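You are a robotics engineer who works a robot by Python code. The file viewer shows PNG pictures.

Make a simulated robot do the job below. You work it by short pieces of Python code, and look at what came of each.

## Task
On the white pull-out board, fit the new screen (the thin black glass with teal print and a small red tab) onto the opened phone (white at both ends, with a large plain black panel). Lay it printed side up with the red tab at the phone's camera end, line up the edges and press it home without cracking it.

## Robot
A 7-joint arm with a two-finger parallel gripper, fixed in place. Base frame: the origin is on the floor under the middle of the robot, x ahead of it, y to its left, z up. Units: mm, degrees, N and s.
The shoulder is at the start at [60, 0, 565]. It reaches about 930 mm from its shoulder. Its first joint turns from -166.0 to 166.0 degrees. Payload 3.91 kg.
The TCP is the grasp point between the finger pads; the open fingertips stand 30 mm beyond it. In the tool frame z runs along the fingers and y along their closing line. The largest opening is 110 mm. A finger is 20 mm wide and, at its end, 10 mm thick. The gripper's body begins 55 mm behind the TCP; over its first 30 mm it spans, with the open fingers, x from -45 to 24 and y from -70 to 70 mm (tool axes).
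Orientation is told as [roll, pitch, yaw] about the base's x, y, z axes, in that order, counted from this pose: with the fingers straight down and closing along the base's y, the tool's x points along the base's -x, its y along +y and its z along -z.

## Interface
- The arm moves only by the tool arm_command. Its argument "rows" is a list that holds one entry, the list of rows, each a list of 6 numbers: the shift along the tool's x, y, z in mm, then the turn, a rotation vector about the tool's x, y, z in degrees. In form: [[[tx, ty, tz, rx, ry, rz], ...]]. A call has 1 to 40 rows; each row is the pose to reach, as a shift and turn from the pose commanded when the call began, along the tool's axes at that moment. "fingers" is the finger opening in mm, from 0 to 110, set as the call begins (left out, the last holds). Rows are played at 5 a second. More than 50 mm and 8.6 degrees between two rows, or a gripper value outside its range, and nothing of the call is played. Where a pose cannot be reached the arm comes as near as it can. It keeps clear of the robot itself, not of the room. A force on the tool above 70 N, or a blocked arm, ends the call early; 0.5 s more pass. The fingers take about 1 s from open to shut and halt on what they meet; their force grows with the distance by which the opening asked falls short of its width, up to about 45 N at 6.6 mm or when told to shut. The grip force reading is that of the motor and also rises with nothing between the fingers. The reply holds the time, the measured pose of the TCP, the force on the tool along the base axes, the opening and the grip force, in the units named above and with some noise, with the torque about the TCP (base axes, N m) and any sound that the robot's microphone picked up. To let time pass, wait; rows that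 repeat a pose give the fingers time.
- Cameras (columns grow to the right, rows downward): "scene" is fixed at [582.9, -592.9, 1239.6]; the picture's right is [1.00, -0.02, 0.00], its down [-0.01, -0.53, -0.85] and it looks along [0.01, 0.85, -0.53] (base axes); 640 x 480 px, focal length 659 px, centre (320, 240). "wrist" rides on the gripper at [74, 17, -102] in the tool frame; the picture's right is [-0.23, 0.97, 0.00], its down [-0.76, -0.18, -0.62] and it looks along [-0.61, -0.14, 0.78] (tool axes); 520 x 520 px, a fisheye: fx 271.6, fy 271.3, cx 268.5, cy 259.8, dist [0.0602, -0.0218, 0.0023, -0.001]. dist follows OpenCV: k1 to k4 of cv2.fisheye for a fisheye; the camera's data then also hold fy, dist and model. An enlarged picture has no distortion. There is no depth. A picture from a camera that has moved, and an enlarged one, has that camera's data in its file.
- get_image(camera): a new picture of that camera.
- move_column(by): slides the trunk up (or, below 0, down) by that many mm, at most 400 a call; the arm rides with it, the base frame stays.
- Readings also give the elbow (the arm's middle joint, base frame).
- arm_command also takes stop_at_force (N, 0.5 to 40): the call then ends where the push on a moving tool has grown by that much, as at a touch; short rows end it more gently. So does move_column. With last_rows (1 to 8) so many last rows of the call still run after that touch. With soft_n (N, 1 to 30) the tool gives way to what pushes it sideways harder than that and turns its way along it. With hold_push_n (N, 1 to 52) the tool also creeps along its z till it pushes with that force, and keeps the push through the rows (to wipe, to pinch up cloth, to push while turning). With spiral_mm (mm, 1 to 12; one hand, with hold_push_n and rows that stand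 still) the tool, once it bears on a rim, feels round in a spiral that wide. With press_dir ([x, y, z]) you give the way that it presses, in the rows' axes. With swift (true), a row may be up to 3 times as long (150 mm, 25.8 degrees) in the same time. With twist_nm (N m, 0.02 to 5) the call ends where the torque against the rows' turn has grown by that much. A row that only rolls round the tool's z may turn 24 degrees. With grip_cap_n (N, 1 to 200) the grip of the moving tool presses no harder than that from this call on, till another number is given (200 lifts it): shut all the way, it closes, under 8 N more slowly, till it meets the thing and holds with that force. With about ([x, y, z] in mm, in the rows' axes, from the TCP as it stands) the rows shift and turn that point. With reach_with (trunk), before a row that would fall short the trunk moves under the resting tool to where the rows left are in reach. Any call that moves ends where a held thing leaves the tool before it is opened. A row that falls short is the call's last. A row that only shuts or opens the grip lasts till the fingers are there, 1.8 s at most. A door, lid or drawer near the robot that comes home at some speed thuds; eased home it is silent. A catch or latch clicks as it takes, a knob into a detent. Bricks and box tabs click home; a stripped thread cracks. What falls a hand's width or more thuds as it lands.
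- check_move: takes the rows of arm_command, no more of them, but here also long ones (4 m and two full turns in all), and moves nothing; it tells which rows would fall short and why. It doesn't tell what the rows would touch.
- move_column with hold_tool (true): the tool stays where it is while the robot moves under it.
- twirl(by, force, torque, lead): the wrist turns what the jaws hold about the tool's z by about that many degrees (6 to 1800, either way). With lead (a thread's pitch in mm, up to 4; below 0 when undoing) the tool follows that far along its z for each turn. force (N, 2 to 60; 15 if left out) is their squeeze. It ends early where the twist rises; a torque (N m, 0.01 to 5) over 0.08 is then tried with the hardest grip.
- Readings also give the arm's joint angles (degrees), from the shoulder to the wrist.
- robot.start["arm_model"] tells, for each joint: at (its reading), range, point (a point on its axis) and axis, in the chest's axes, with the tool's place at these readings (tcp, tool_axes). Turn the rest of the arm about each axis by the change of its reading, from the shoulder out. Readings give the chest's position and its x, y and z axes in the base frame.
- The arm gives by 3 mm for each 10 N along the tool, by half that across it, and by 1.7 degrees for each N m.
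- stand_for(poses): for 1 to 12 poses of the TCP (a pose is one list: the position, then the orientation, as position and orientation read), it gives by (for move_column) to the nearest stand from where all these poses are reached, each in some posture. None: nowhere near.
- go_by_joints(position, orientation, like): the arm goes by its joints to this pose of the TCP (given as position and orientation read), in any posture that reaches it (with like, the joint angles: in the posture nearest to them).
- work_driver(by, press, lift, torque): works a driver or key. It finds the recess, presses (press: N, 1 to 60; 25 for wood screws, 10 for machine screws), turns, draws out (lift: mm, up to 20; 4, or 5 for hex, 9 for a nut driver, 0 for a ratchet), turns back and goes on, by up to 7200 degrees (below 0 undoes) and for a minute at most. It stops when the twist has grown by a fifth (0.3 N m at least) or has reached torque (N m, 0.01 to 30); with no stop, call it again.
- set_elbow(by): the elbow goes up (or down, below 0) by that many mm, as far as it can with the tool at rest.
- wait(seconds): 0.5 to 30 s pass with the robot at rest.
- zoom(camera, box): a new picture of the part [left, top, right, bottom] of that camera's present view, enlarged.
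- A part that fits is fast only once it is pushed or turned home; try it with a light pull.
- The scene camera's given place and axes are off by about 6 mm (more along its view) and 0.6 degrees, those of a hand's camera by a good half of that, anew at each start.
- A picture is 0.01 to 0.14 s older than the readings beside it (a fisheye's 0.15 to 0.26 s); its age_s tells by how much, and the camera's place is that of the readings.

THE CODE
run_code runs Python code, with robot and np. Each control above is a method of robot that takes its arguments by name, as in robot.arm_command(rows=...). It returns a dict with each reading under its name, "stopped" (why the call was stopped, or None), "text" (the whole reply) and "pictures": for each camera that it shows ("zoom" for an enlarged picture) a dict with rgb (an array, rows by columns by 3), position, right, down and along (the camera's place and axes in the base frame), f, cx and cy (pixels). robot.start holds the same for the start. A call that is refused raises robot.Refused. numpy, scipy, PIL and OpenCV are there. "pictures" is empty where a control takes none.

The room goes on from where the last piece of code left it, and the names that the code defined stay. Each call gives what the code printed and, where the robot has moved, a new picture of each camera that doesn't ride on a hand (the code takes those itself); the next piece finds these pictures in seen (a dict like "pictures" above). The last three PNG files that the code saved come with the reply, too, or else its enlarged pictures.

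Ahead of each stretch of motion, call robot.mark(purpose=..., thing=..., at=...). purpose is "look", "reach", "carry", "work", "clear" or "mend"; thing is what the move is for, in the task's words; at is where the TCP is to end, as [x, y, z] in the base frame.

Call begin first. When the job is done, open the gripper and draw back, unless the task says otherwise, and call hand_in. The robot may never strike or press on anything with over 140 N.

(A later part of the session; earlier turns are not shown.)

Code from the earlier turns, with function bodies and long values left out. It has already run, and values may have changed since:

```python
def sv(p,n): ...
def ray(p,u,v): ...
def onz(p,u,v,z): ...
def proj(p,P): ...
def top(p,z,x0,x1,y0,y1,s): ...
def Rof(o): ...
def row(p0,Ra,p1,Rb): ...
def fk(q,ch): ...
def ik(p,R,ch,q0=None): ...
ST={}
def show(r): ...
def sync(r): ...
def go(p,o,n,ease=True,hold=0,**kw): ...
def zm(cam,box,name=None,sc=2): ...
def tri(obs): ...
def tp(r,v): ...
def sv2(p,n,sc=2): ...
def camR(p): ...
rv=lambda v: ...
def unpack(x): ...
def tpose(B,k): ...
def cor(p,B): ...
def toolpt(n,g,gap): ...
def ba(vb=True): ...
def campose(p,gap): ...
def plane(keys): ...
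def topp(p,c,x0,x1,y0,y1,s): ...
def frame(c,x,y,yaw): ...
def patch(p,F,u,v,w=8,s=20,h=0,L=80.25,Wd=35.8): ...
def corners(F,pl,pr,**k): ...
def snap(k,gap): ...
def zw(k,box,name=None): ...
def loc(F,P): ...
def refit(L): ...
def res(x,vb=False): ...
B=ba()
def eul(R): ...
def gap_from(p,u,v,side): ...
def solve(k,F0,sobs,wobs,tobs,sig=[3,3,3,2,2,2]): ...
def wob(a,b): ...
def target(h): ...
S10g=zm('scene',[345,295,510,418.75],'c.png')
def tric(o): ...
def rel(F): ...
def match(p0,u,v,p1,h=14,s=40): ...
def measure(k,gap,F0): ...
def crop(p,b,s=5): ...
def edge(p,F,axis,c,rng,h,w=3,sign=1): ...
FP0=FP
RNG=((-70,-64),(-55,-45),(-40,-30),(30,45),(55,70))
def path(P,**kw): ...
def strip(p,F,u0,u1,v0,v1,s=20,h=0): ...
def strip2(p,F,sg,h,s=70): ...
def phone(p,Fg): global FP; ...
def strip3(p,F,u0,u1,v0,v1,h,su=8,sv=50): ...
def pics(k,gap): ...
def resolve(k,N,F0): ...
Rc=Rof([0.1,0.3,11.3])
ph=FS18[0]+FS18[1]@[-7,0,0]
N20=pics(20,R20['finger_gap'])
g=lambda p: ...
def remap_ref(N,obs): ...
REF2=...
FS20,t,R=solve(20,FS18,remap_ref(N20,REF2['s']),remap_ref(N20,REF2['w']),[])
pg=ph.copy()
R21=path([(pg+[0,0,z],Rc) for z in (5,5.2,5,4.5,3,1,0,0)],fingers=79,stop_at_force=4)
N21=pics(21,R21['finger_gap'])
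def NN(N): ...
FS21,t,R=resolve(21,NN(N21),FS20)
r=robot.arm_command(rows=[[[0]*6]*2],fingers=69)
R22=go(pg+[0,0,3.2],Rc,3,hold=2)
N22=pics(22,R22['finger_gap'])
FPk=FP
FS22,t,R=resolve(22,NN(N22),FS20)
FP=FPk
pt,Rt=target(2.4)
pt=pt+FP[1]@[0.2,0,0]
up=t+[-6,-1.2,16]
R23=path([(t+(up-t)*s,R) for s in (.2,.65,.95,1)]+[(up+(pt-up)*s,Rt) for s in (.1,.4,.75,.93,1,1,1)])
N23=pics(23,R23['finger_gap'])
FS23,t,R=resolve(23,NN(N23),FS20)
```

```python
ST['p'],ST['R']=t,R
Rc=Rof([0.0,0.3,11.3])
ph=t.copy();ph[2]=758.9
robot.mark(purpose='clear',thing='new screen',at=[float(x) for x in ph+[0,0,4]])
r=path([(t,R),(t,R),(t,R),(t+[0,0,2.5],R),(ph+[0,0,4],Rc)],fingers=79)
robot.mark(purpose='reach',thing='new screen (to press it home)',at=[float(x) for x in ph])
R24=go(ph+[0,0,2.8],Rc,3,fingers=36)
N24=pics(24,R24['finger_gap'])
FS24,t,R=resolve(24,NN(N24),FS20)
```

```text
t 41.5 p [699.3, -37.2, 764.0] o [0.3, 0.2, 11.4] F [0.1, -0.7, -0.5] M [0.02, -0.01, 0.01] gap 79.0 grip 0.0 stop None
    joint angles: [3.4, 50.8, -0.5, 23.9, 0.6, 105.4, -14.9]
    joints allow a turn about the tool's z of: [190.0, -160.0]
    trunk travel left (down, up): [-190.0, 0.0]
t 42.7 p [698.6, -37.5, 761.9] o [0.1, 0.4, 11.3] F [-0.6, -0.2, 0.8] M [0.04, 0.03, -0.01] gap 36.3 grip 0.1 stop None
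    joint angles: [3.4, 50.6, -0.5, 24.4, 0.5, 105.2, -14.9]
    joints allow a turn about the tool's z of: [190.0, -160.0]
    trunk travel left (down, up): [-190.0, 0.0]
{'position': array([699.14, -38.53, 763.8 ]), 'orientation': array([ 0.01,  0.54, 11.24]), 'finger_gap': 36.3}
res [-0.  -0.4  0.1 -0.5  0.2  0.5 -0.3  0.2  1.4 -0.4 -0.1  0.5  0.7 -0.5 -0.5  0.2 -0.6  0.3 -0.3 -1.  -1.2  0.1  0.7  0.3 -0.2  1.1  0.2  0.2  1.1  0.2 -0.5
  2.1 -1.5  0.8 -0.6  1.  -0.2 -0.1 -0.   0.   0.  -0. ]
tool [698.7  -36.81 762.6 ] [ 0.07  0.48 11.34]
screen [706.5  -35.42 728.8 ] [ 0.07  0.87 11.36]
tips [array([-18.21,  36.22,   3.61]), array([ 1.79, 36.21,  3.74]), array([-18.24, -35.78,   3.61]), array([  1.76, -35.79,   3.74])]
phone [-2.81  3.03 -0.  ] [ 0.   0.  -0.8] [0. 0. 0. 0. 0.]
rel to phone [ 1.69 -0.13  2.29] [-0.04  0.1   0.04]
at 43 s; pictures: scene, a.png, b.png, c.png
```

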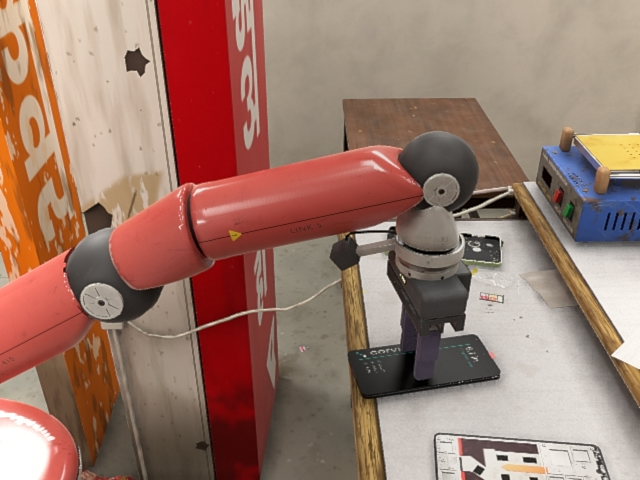

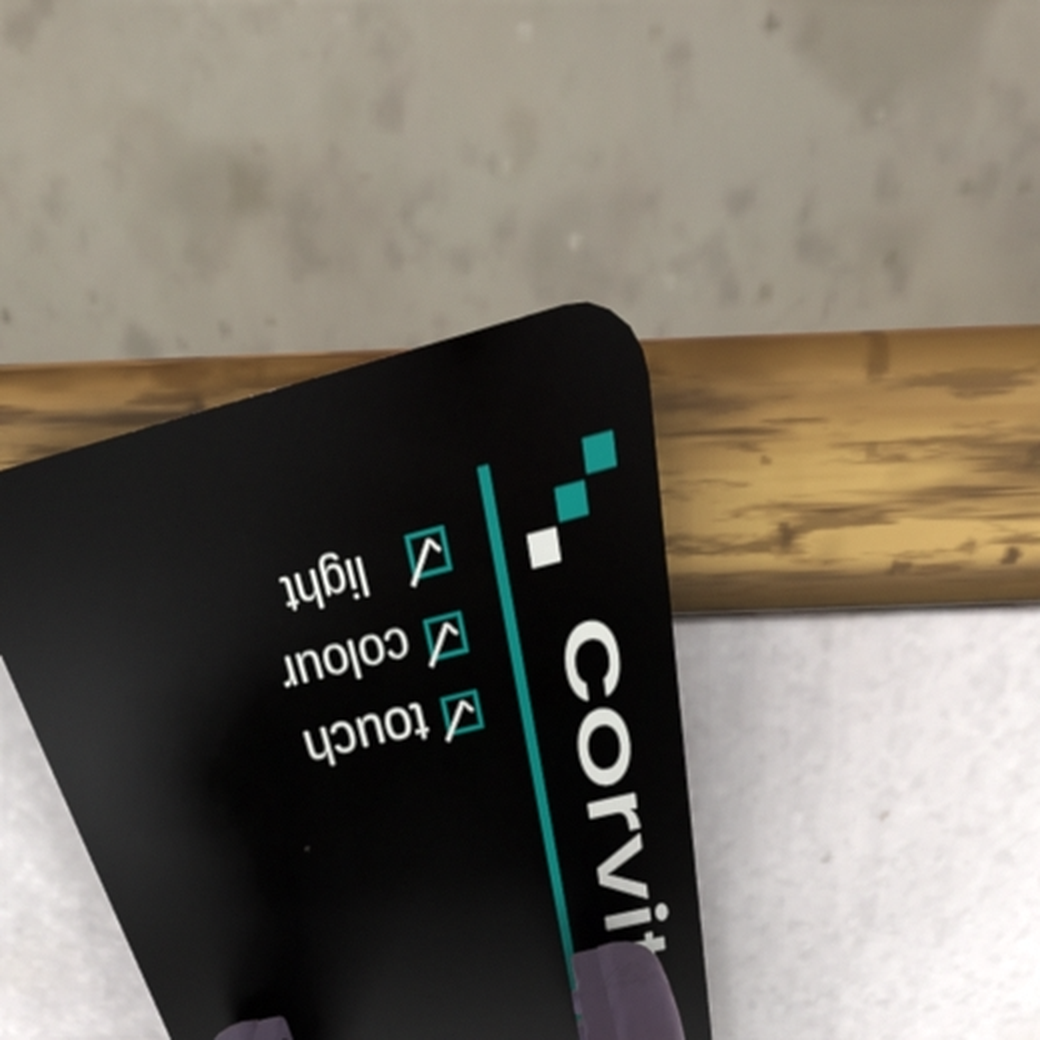

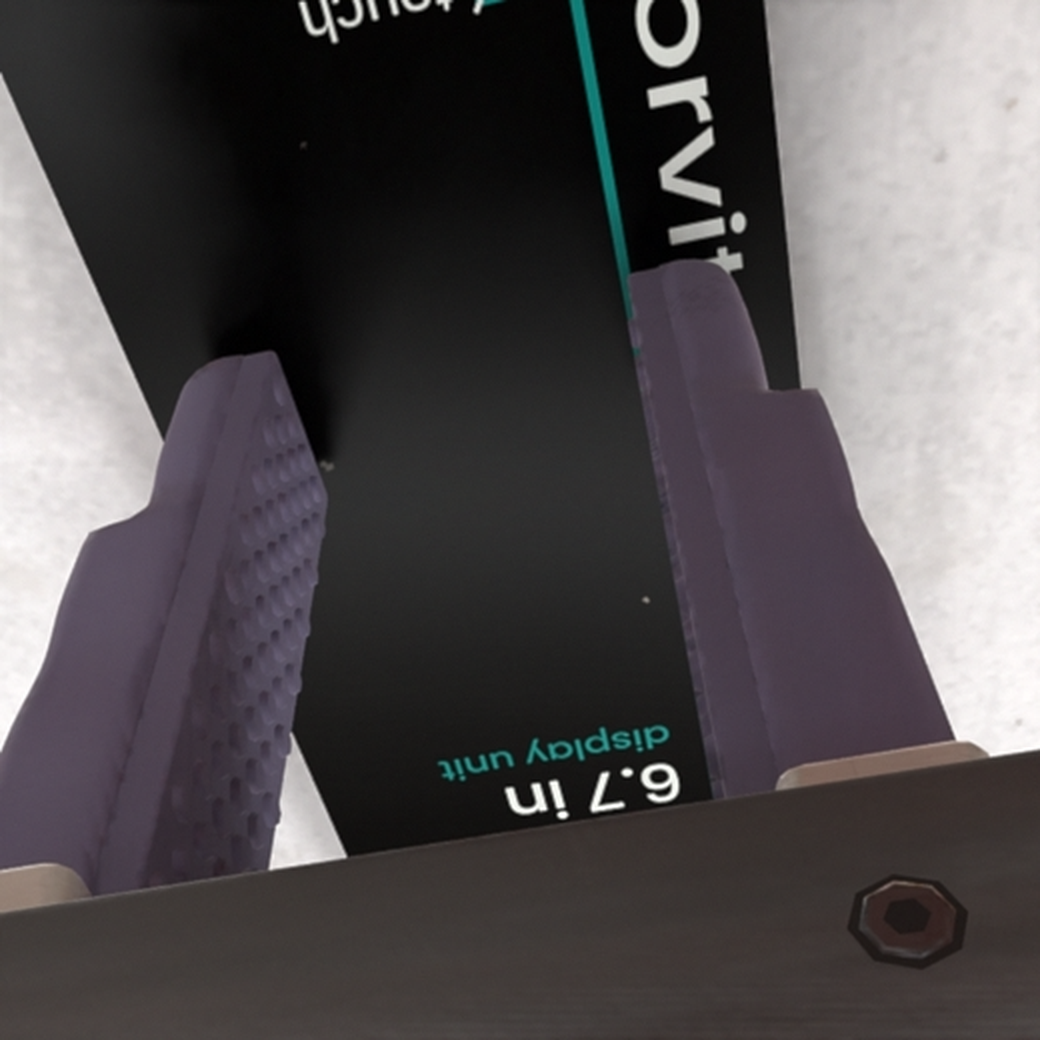

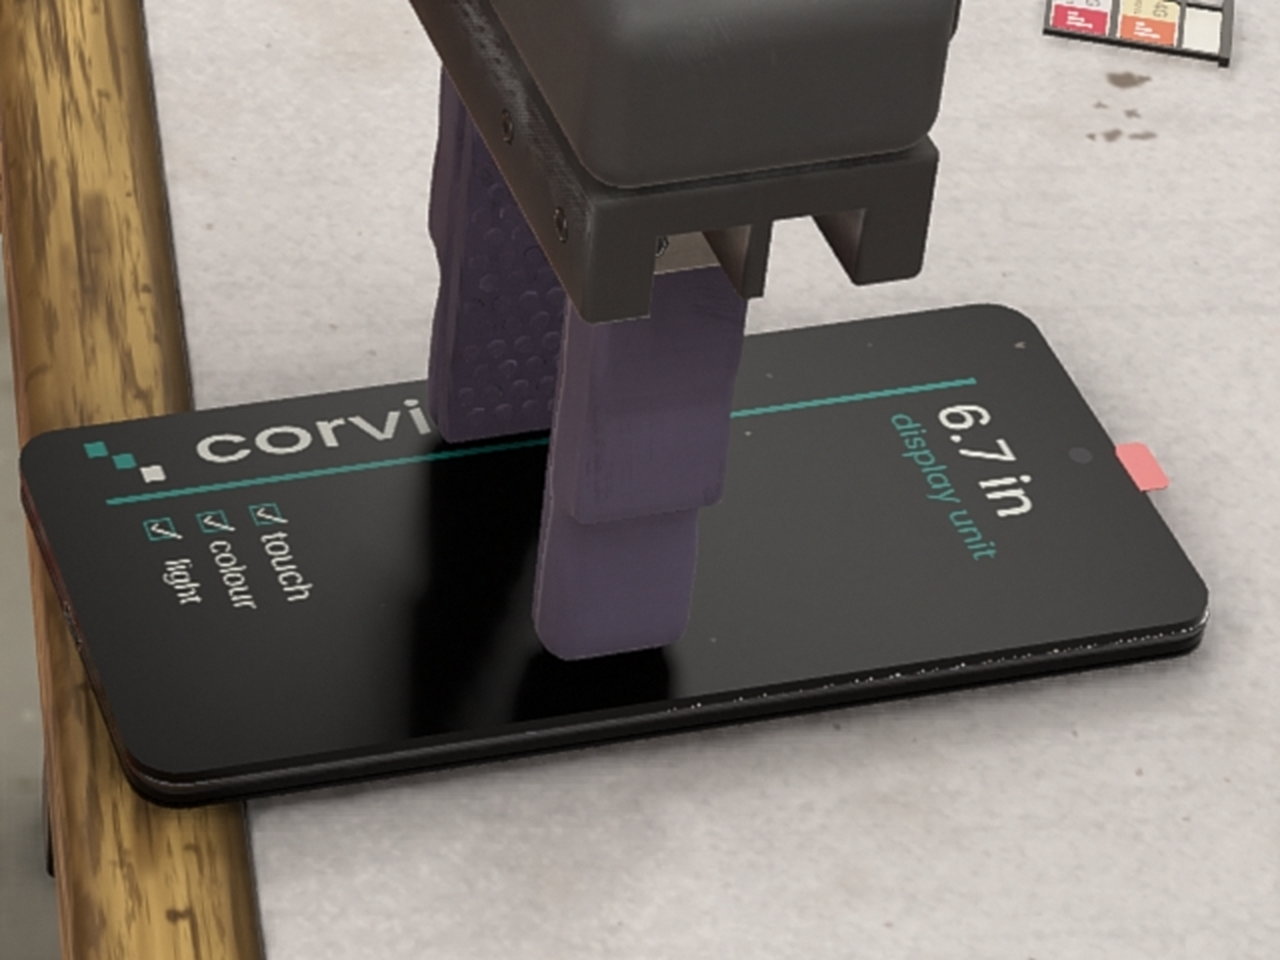

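```python
FP=(FP0[0]+FP0[1]@[-1.15,3.02,0],FP[1]);rel(FS24)
robot.mark(purpose='work',thing='new screen (press it home)',at=[float(x) for x in ph])
R25=path([(ph+[0,0,z],Rc) for z in (1.6,0.5,-.3,-1.1,-1.9,-2.7,-3.5,-3.5)],stop_at_force=18)
R26=path([(ph+[0,0,z],Rc) for z in (-4.2,-4.9,-5.5,-5.5,-5.5,-5.5,-5.5,-5.5)],stop_at_force=10)
N26=pics(26,R26['finger_gap'])
FPk=FP;FS26,t,R=resolve(26,NN(N26),FS20);FP=FPk
```

```text
rel to phone [ 0.03 -0.14  2.29] [-0.04  0.1   0.04]
t 44.5 p [697.7, -37.1, 758.3] o [0.0, 0.2, 11.3] F [1.4, -1.3, 7.3] M [0.01, 0.02, 0.01] gap 36.3 grip 0.1 stop None
    joint angles: [3.3, 49.6, -0.5, 26.9, 0.5, 103.4, -14.8]
    joints allow a turn about the tool's z of: [190.0, -160.0]
    trunk travel left (down, up): [-190.0, 0.0]
    heard: snap
t 46.3 p [697.5, -37.2, 758.2] o [0.1, 0.2, 11.3] F [1.6, 0.5, 12.0] M [0.01, 0.06, 0.02] gap 36.3 grip 0.2 stop None
    mean force: [0.87, 0.56, 11.85]
    joint angles: [3.3, 49.8, -0.5, 26.6, 0.5, 103.6, -14.9]
    joints allow a turn about the tool's z of: [190.0, -160.0]
    trunk travel left (down, up): [-190.0, 0.0]
{'position': array([698.58, -37.47, 759.32]), 'orientation': array([ 0.05,  0.28, 11.16]), 'finger_gap': 36.3}
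res [-0.2 -0.3  0.1 -0.5  0.4  0.4 -0.3 -0.   1.5 -0.5 -0.2  0.5  0.2 -0.6 -0.1  0.3 -0.4  0.2  0.1 -1.  -1.   0.1  0.1  0.2 -0.2  1.   0.1  0.5  0.9  0.4 -0.4
  0.3 -0.6 -0.1 -0.3  1.7 -0.3 -0.  -0.   0.   0.  -0. ]
tool [698.25 -37.26 758.85] [ 0.03  0.25 11.33]
screen [706.32 -35.28 728.76] [ 0.09  0.82 11.36]
tips [array([-18.42,  35.67,  -0.17]), array([ 1.58, 35.66,  0.03]), array([-18.45, -36.33,  -0.09]), array([  1.55, -36.34,   0.11])]
phone [-1.75  3.03 -0.  ] [ 0.   0.  -0.8] [0. 0. 0. 0. 0.]
rel to phone [0.49 0.02 2.25] [-0.02  0.05  0.04]
at 46 s; pictures: scene, a.png, b.png, c.png
```

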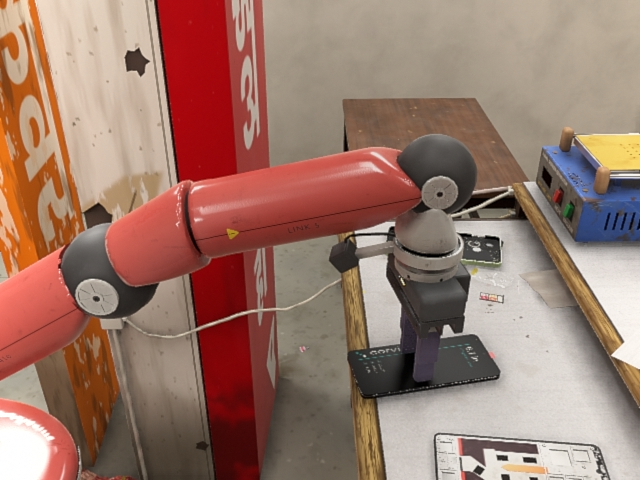

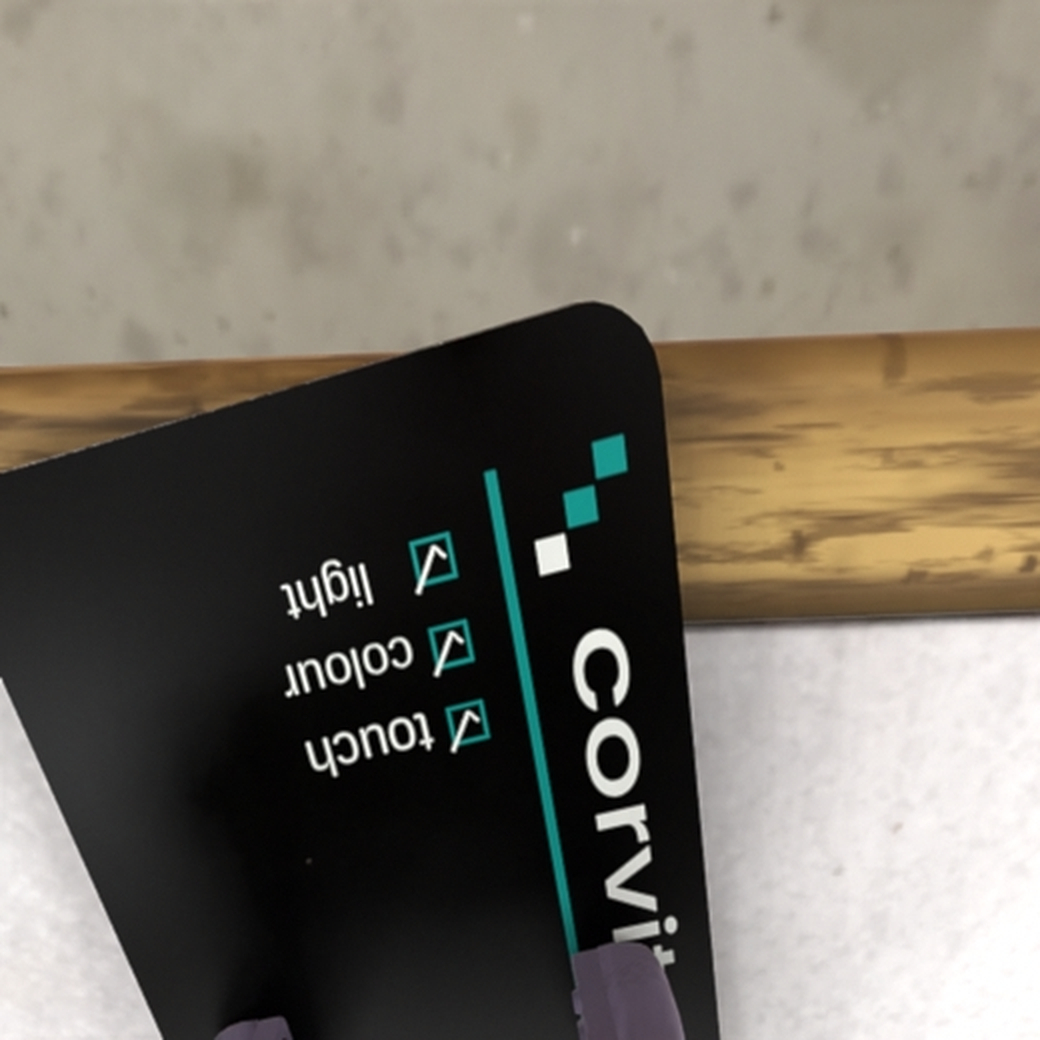

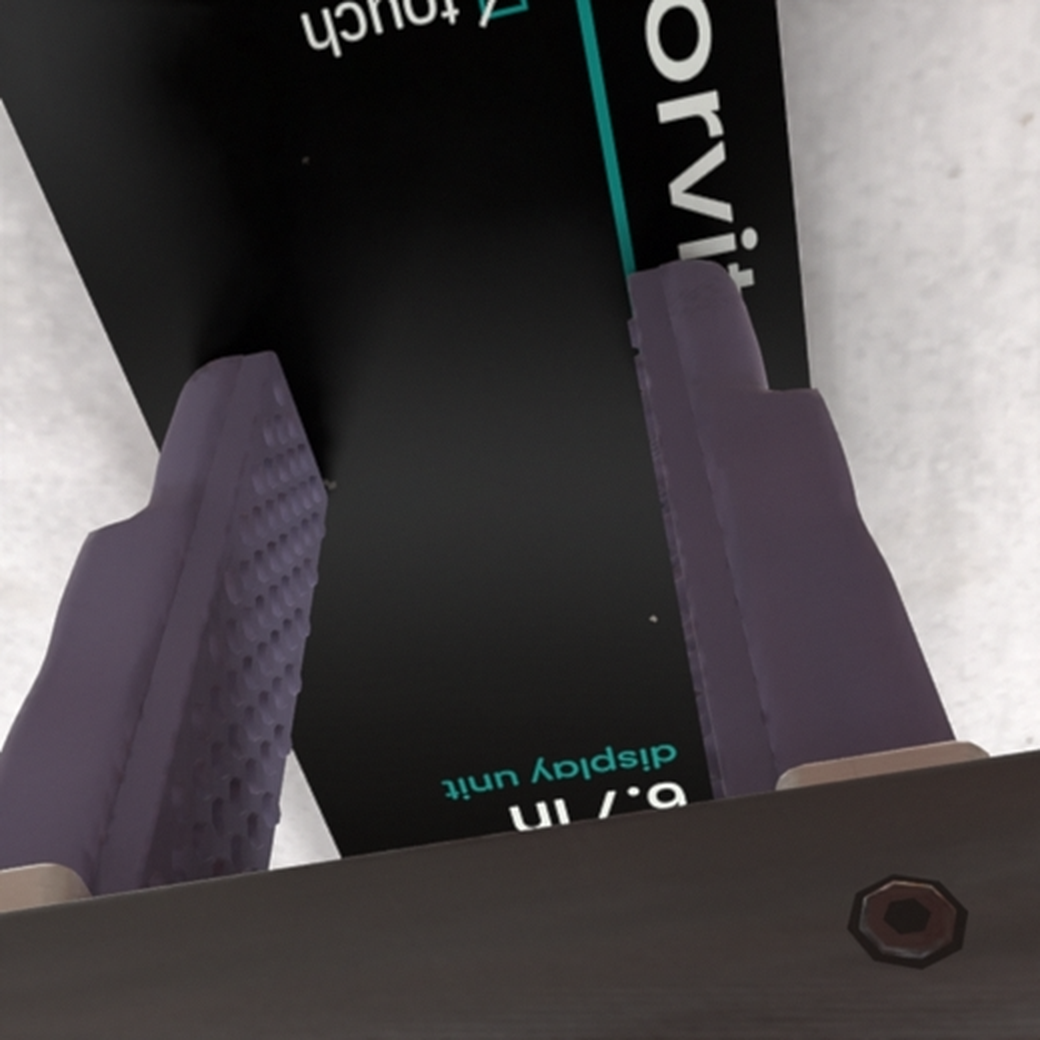

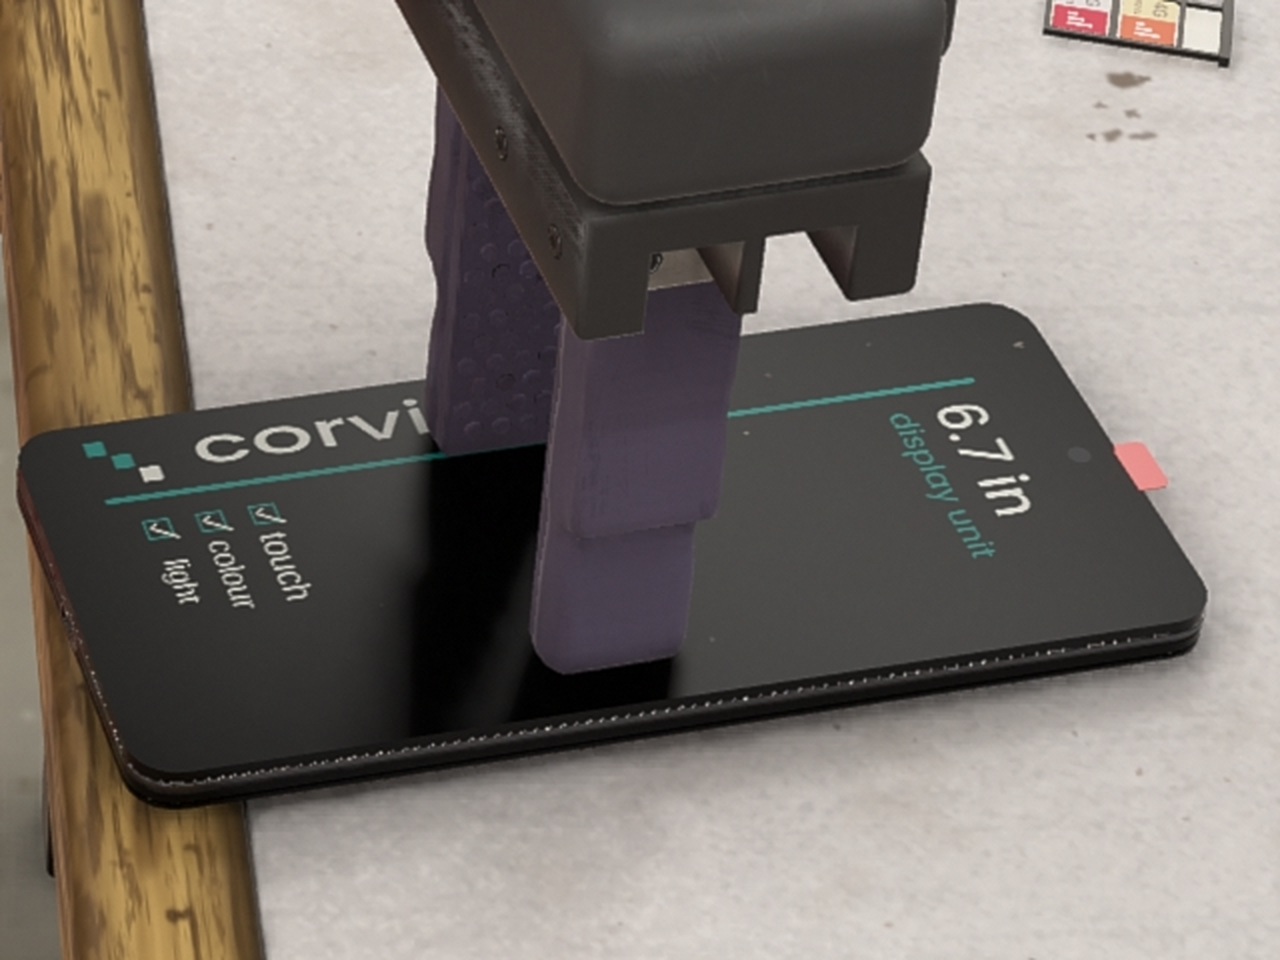

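```python
pg=ph+FP[1]@[0.5,0.1,0];pg[2]=758.05
robot.mark(purpose='reach',thing='new screen (light pull to check the fit)',at=[float(x) for x in pg])
r=go(ph+[0,0,3],Rc,3)
R27=path([(pg+[0,0,z],Rc) for z in (4.5,4.7,4.5,4,2.5,1,0,0,0)],fingers=77)
N27=pics(27,R27['finger_gap'])
FPk=FP;FS27,t,R=resolve(27,NN(N27),FS20);FP=FPk
```

```text
t 47.4 p [699.0, -36.9, 763.1] o [0.1, 0.3, 11.4] F [0.4, 0.4, -1.4] M [0.01, 0.01, -0.02] gap 36.3 grip 0.0 stop None
    joint angles: [3.3, 51.3, -0.5, 22.7, 0.5, 106.1, -14.8]
    joints allow a turn about the tool's z of: [190.0, -160.0]
    trunk travel left (down, up): [-190.0, 0.0]
t 49.8 p [700.0, -37.6, 759.0] o [0.2, 0.4, 11.3] F [-0.2, 0.4, -0.9] M [0.01, -0.01, -0.01] gap 76.4 grip 0.1 stop None
    mean force: [0.01, 0.15, 0.09]
    joint angles: [3.3, 50.9, -0.5, 24.3, 0.5, 105.0, -14.8]
    joints allow a turn about the tool's z of: [190.0, -160.0]
    trunk travel left (down, up): [-190.0, 0.0]
{'position': array([700.2 , -38.05, 760.05]), 'orientation': array([-0.07,  0.52, 11.23]), 'finger_gap': 76.4}
res [-0.1 -0.1  0.  -0.7  0.4  0.2 -0.4 -0.1  1.4 -0.5  0.1  0.4  0.1 -0.7 -0.1  0.4 -0.3  0.1  0.2 -0.5 -1.1 -0.2  0.4  0.  -0.4  1.2  0.1  0.5  1.1  0.3 -0.7
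  1.4 -2.   0.7 -0.   0.7 -0.1 -0.1  0.   0.   0.  -0. ]
tool [699.67 -36.95 758.46] [-0.    0.51 11.31]
screen [706.77 -35.41 728.85] [ 0.12  0.84 11.35]
tips [array([-17.49,  35.9 ,  -0.62]), array([ 2.51, 35.89, -0.51]), array([-17.55, -36.1 ,  -0.47]), array([  2.45, -36.11,  -0.36])]
phone [-1.3   2.86 -0.  ] [ 0.    0.   -0.79] [0. 0. 0. 0. 0.]
rel to phone [ 0.45 -0.03  2.34] [0.01 0.07 0.03]
at 50 s; pictures: scene, a.png, b.png, c.png
```

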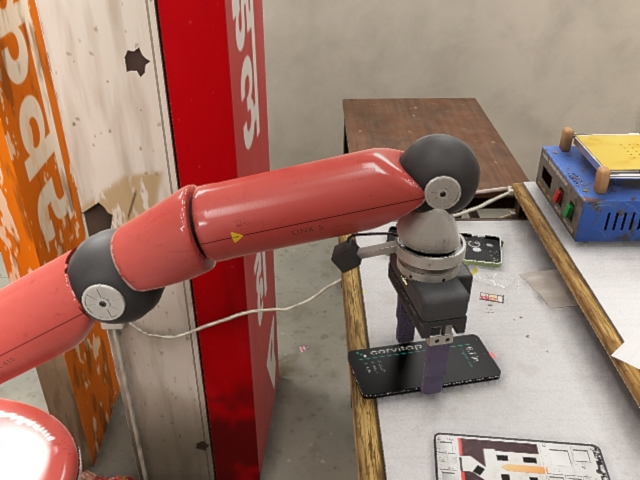

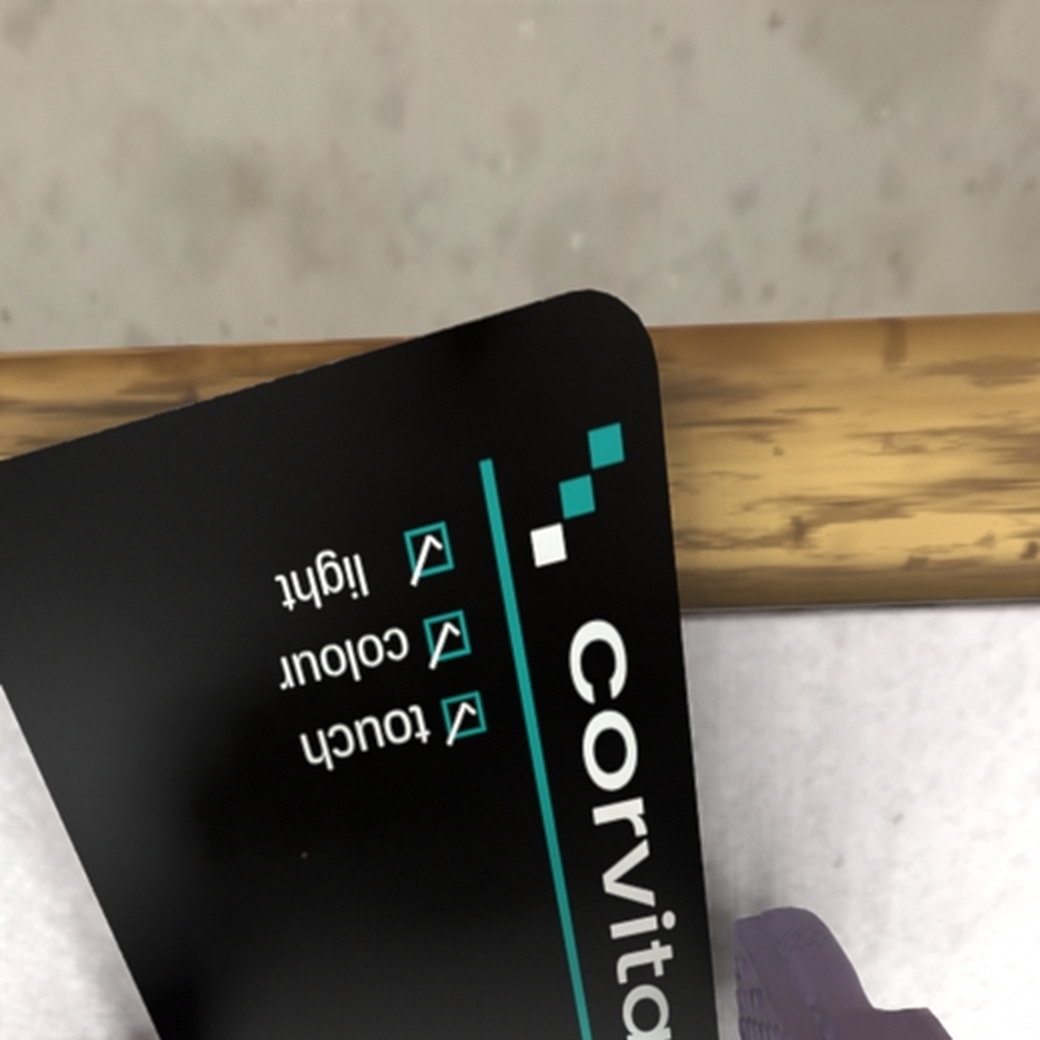

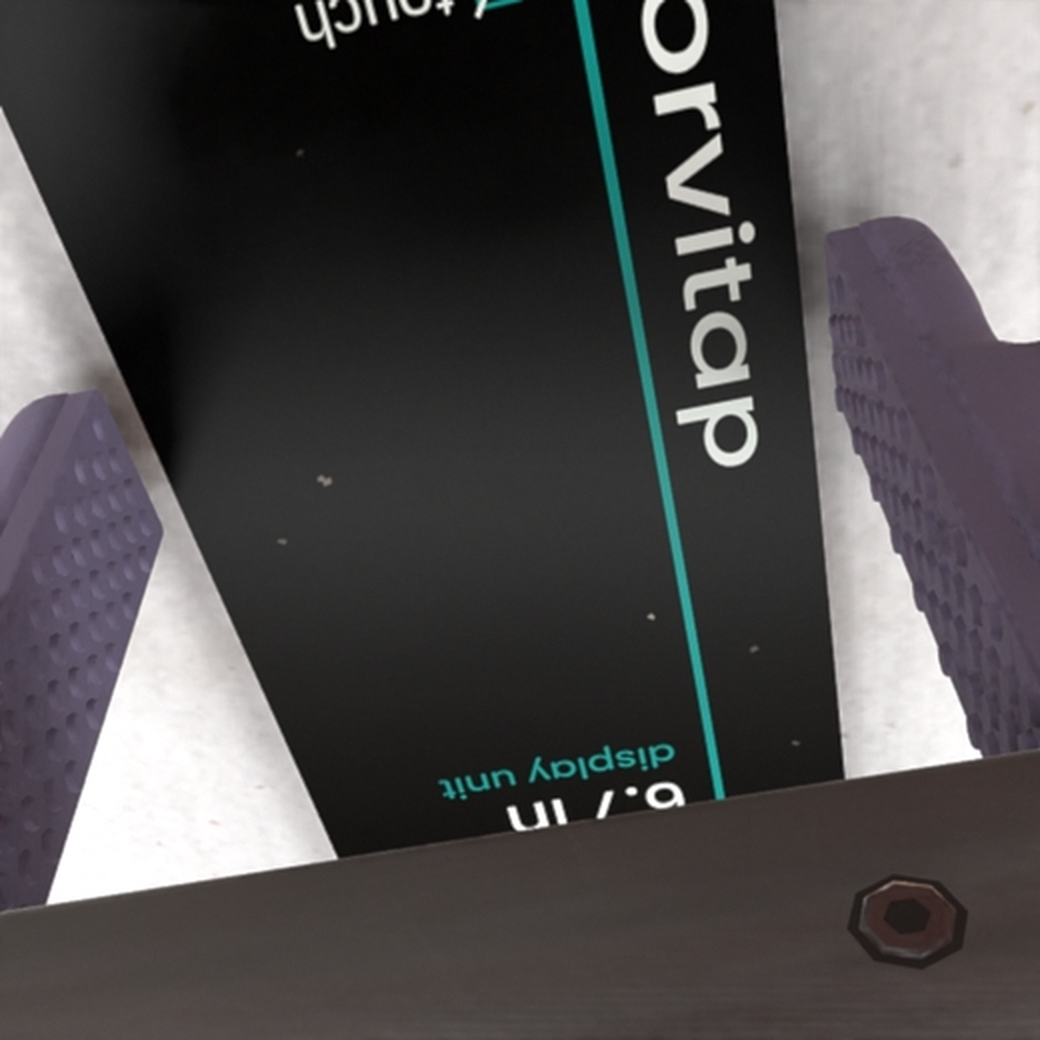

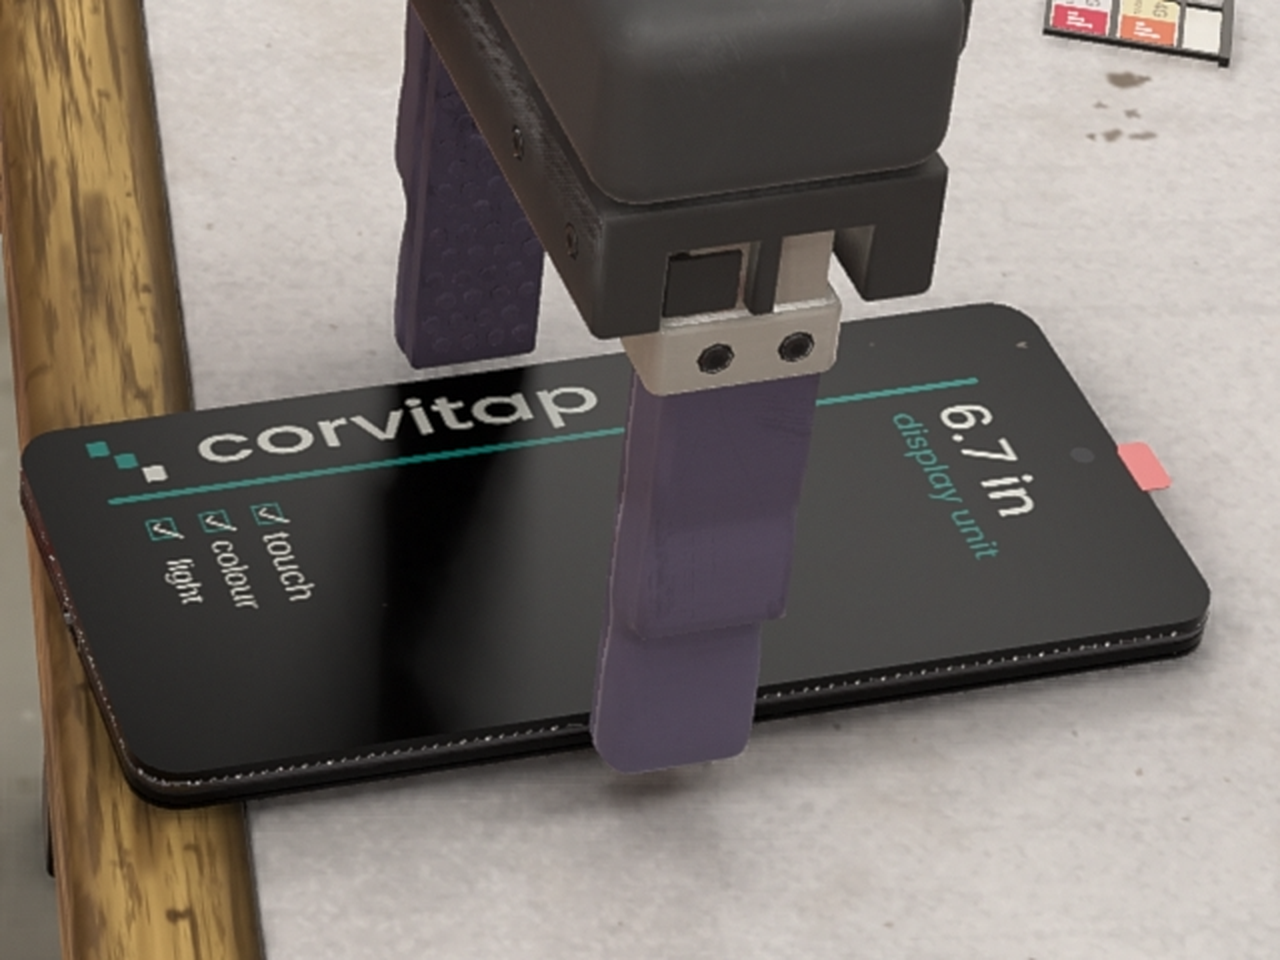

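```python
pg=pg-[0,0,0.35]
R28=go(pg,Rc,1,hold=1)
N28=pics(28,R28['finger_gap'])
FPk=FP;FS28,t,R=resolve(28,NN(N28),FS20);FP=FPk
dep=[loc(FS28,t+R@np.array(v))[2] for v in ([10,36,30],[-10,36,30],[10,-36,30],[-10,-36,30])]
if min(dep)>-1.45 and max(dep)<-0.5:
    robot.mark(purpose='work',thing='new screen (light pull to check the fit)',at=[float(x) for x in pg+[0,0,2.5]])
    r=robot.arm_command(rows=[[[0]*6]*2],fingers=70);show(r)
    if r['grip_force']>3 and 'heard' not in r['text']:
        R29=go(pg+[0,0,2.8],Rc,4,hold=3)
        N29=pics(29,R29['finger_gap'])
        FPk=FP;FS29,t,R=resolve(29,NN(N29),FS20);FP=FPk
        print('screen rose',loc(FS28,FS29[0]))
        for F,N in ((FS28,N28),(FS29,N29)): print([edge(N[id(S10g)],F,1,-36,r_,-7.3,w=4,sign=-1) for r_ in RNG])
```

```text
t 50.3 p [700.0, -37.7, 759.0] o [0.2, 0.4, 11.3] F [1.0, 0.2, 0.3] M [-0.06, 0.0, 0.0] gap 76.4 grip 0.0 stop None
    joint angles: [3.3, 50.9, -0.5, 24.3, 0.5, 105.0, -14.8]
    joints allow a turn about the tool's z of: [190.0, -160.0]
    trunk travel left (down, up): [-190.0, 0.0]
{'position': array([700.13, -38.16, 760.07]), 'orientation': array([-0.07,  0.51, 11.23]), 'finger_gap': 76.4}
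res [-0.1 -0.3  0.2 -0.3  0.1  0.3 -0.4 -0.1  1.3 -0.5  0.   0.5  0.  -0.7 -0.1  0.4 -0.4  0.1  0.1 -0.8 -1.2 -0.   0.4  0.2 -0.1  1.1  0.1  0.4  1.   0.2 -0.2
  0.9 -1.5  0.7 -0.2  0.8 -0.1 -0.1  0.   0.1  0.  -0. ]
tool [700.01 -37.42 758.88] [-0.    0.47 11.31]
screen [706.76 -35.43 728.85] [ 0.15  0.83 11.35]
tips [array([-17.23,  35.38,  -0.23]), array([ 2.77, 35.37, -0.11]), array([-17.28, -36.62,  -0.04]), array([  2.72, -36.63,   0.09])]
phone [-1.3   2.87 -0.  ] [ 0.   0.  -0.8] [0. 0. 0. 0. 0.]
rel to phone [ 0.44 -0.05  2.34] [0.04 0.07 0.04]
at 50 s; pictures: scene, a.png, b.png, c.png
```

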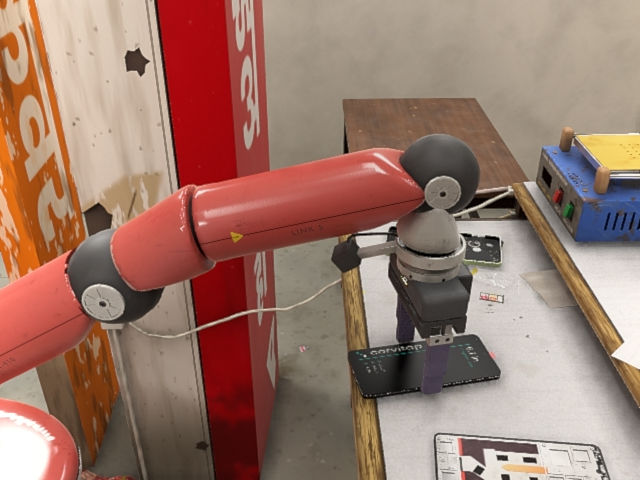

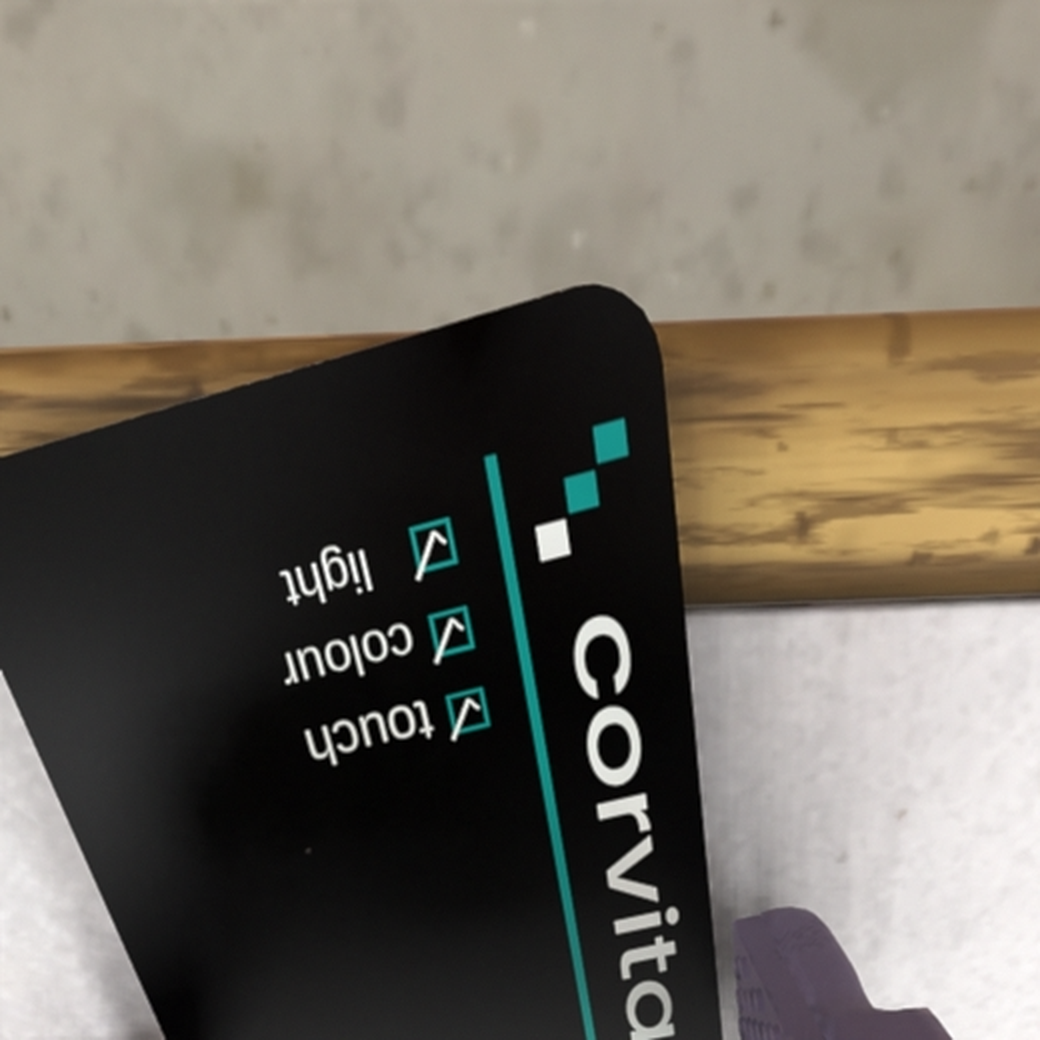

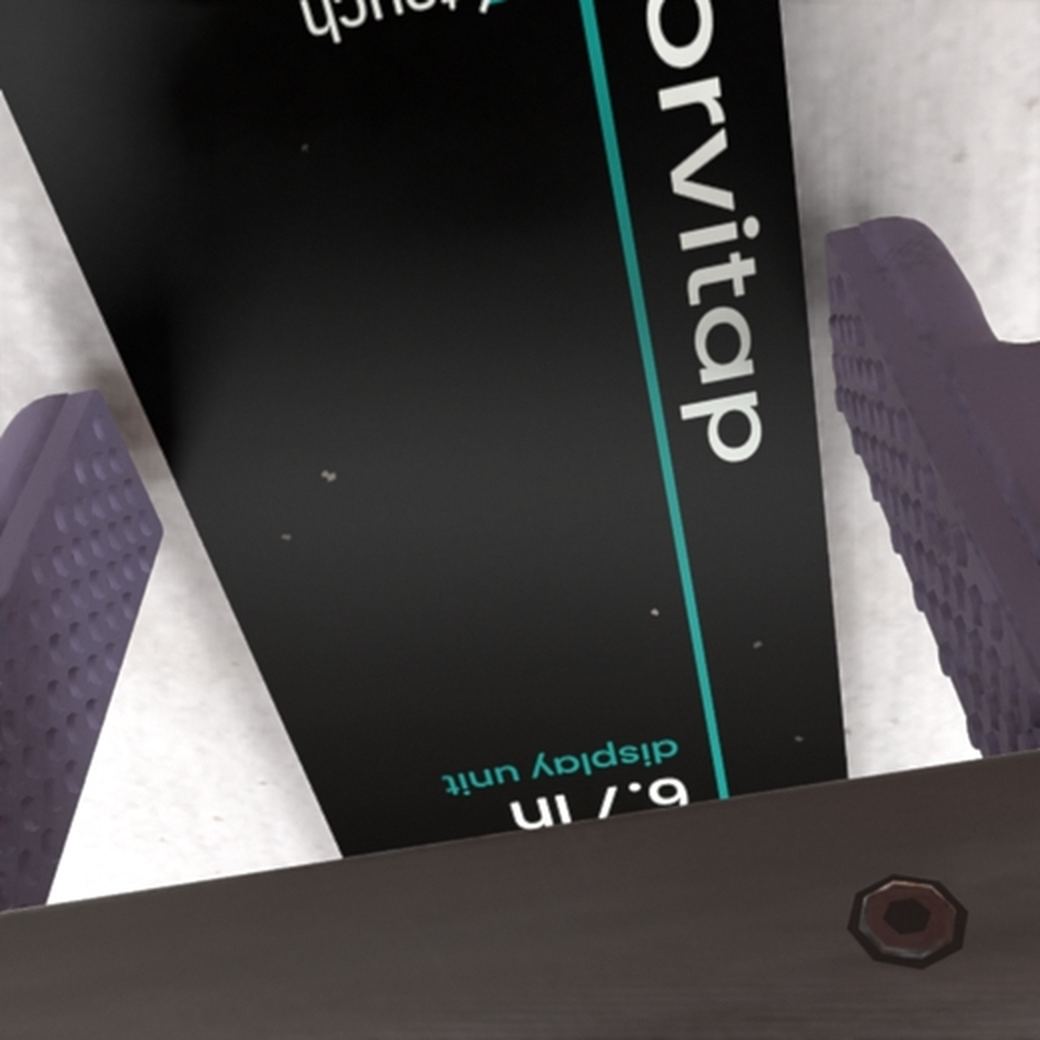

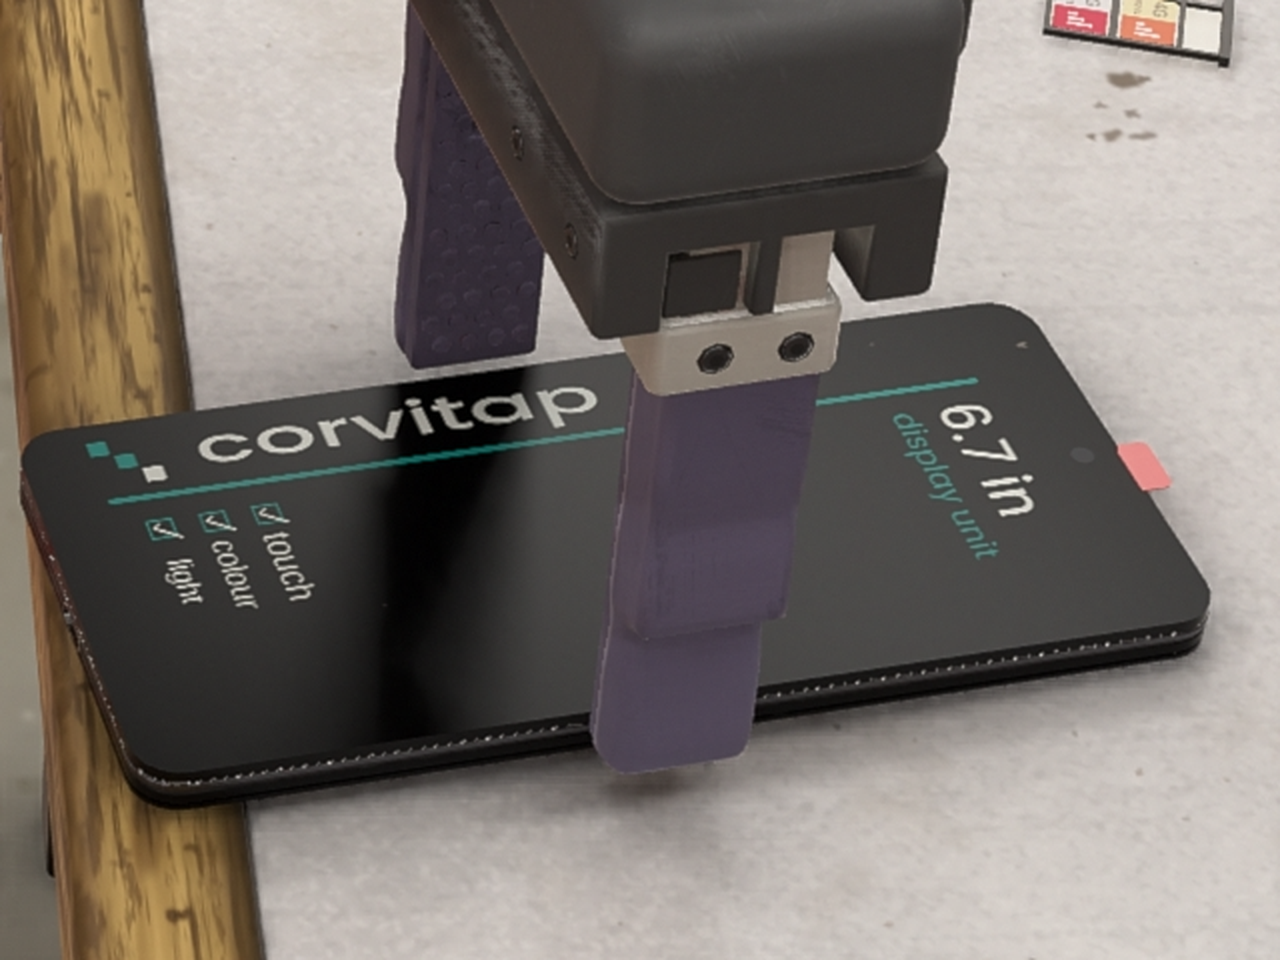

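```python
pg=pg+FP[1]@[0,0.2,-0.5]
R28=go(pg,Rc,1,hold=3)
N28=pics(28,R28['finger_gap'])
FPk=FP;FS28,t,R=resolve(28,NN(N28),FS20);FP=FPk
print(proj(cor(N28[id(S10g)],B),t+R@toolpt('s1',B['g'],76.4))*2,match(N27[id(S10g)],715,357.5,N28[id(S10g)],h=22,s=30))
```

```text
t 51.2 p [700.1, -37.9, 758.4] o [0.2, 0.4, 11.3] F [-0.2, -0.4, 0.5] M [-0.02, 0.03, -0.03] gap 76.4 grip 0.0 stop None
    mean force: [0.1, 0.11, 0.23]
    joint angles: [3.3, 50.8, -0.5, 24.8, 0.5, 104.7, -14.8]
    joints allow a turn about the tool's z of: [190.0, -160.0]
    trunk travel left (down, up): [-190.0, 0.0]
{'position': array([699.58, -36.47, 757.9 ]), 'orientation': array([ 0.01,  0.46, 11.25]), 'finger_gap': 76.4}
res [-0.  -0.2  0.1 -0.4  0.1  0.3 -0.4 -0.2  1.3 -0.5  0.1  0.5  0.1 -0.7 -0.1  0.4 -0.6  0.1  0.2 -0.2 -1.  -0.1  0.4 -0.1 -0.4  0.7 -0.2  0.5  0.9  0.4  0.8
 -0.6 -0.2 -0.2  0.1  0.6 -0.1 -0.1  0.   0.1  0.  -0. ]
tool [700.18 -36.95 757.73] [-0.    0.48 11.31]
screen [706.76 -35.41 728.83] [ 0.15  0.82 11.34]
tips [array([-16.97,  35.78,  -1.36]), array([ 3.03, 35.77, -1.23]), array([-17.  , -36.22,  -1.16]), array([  2.99, -36.23,  -1.04])]
phone [-1.3   2.86 -0.  ] [ 0.    0.   -0.78] [0. 0. 0. 0. 0.]
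rel to phone [ 0.45 -0.02  2.33] [0.03 0.06 0.01]
[715.55 363.92] (np.float64(715.1888205260038), np.float64(362.8120518922806), np.float32(0.9819736))
at 51 s; pictures: scene, a.png, b.png, c.png
```

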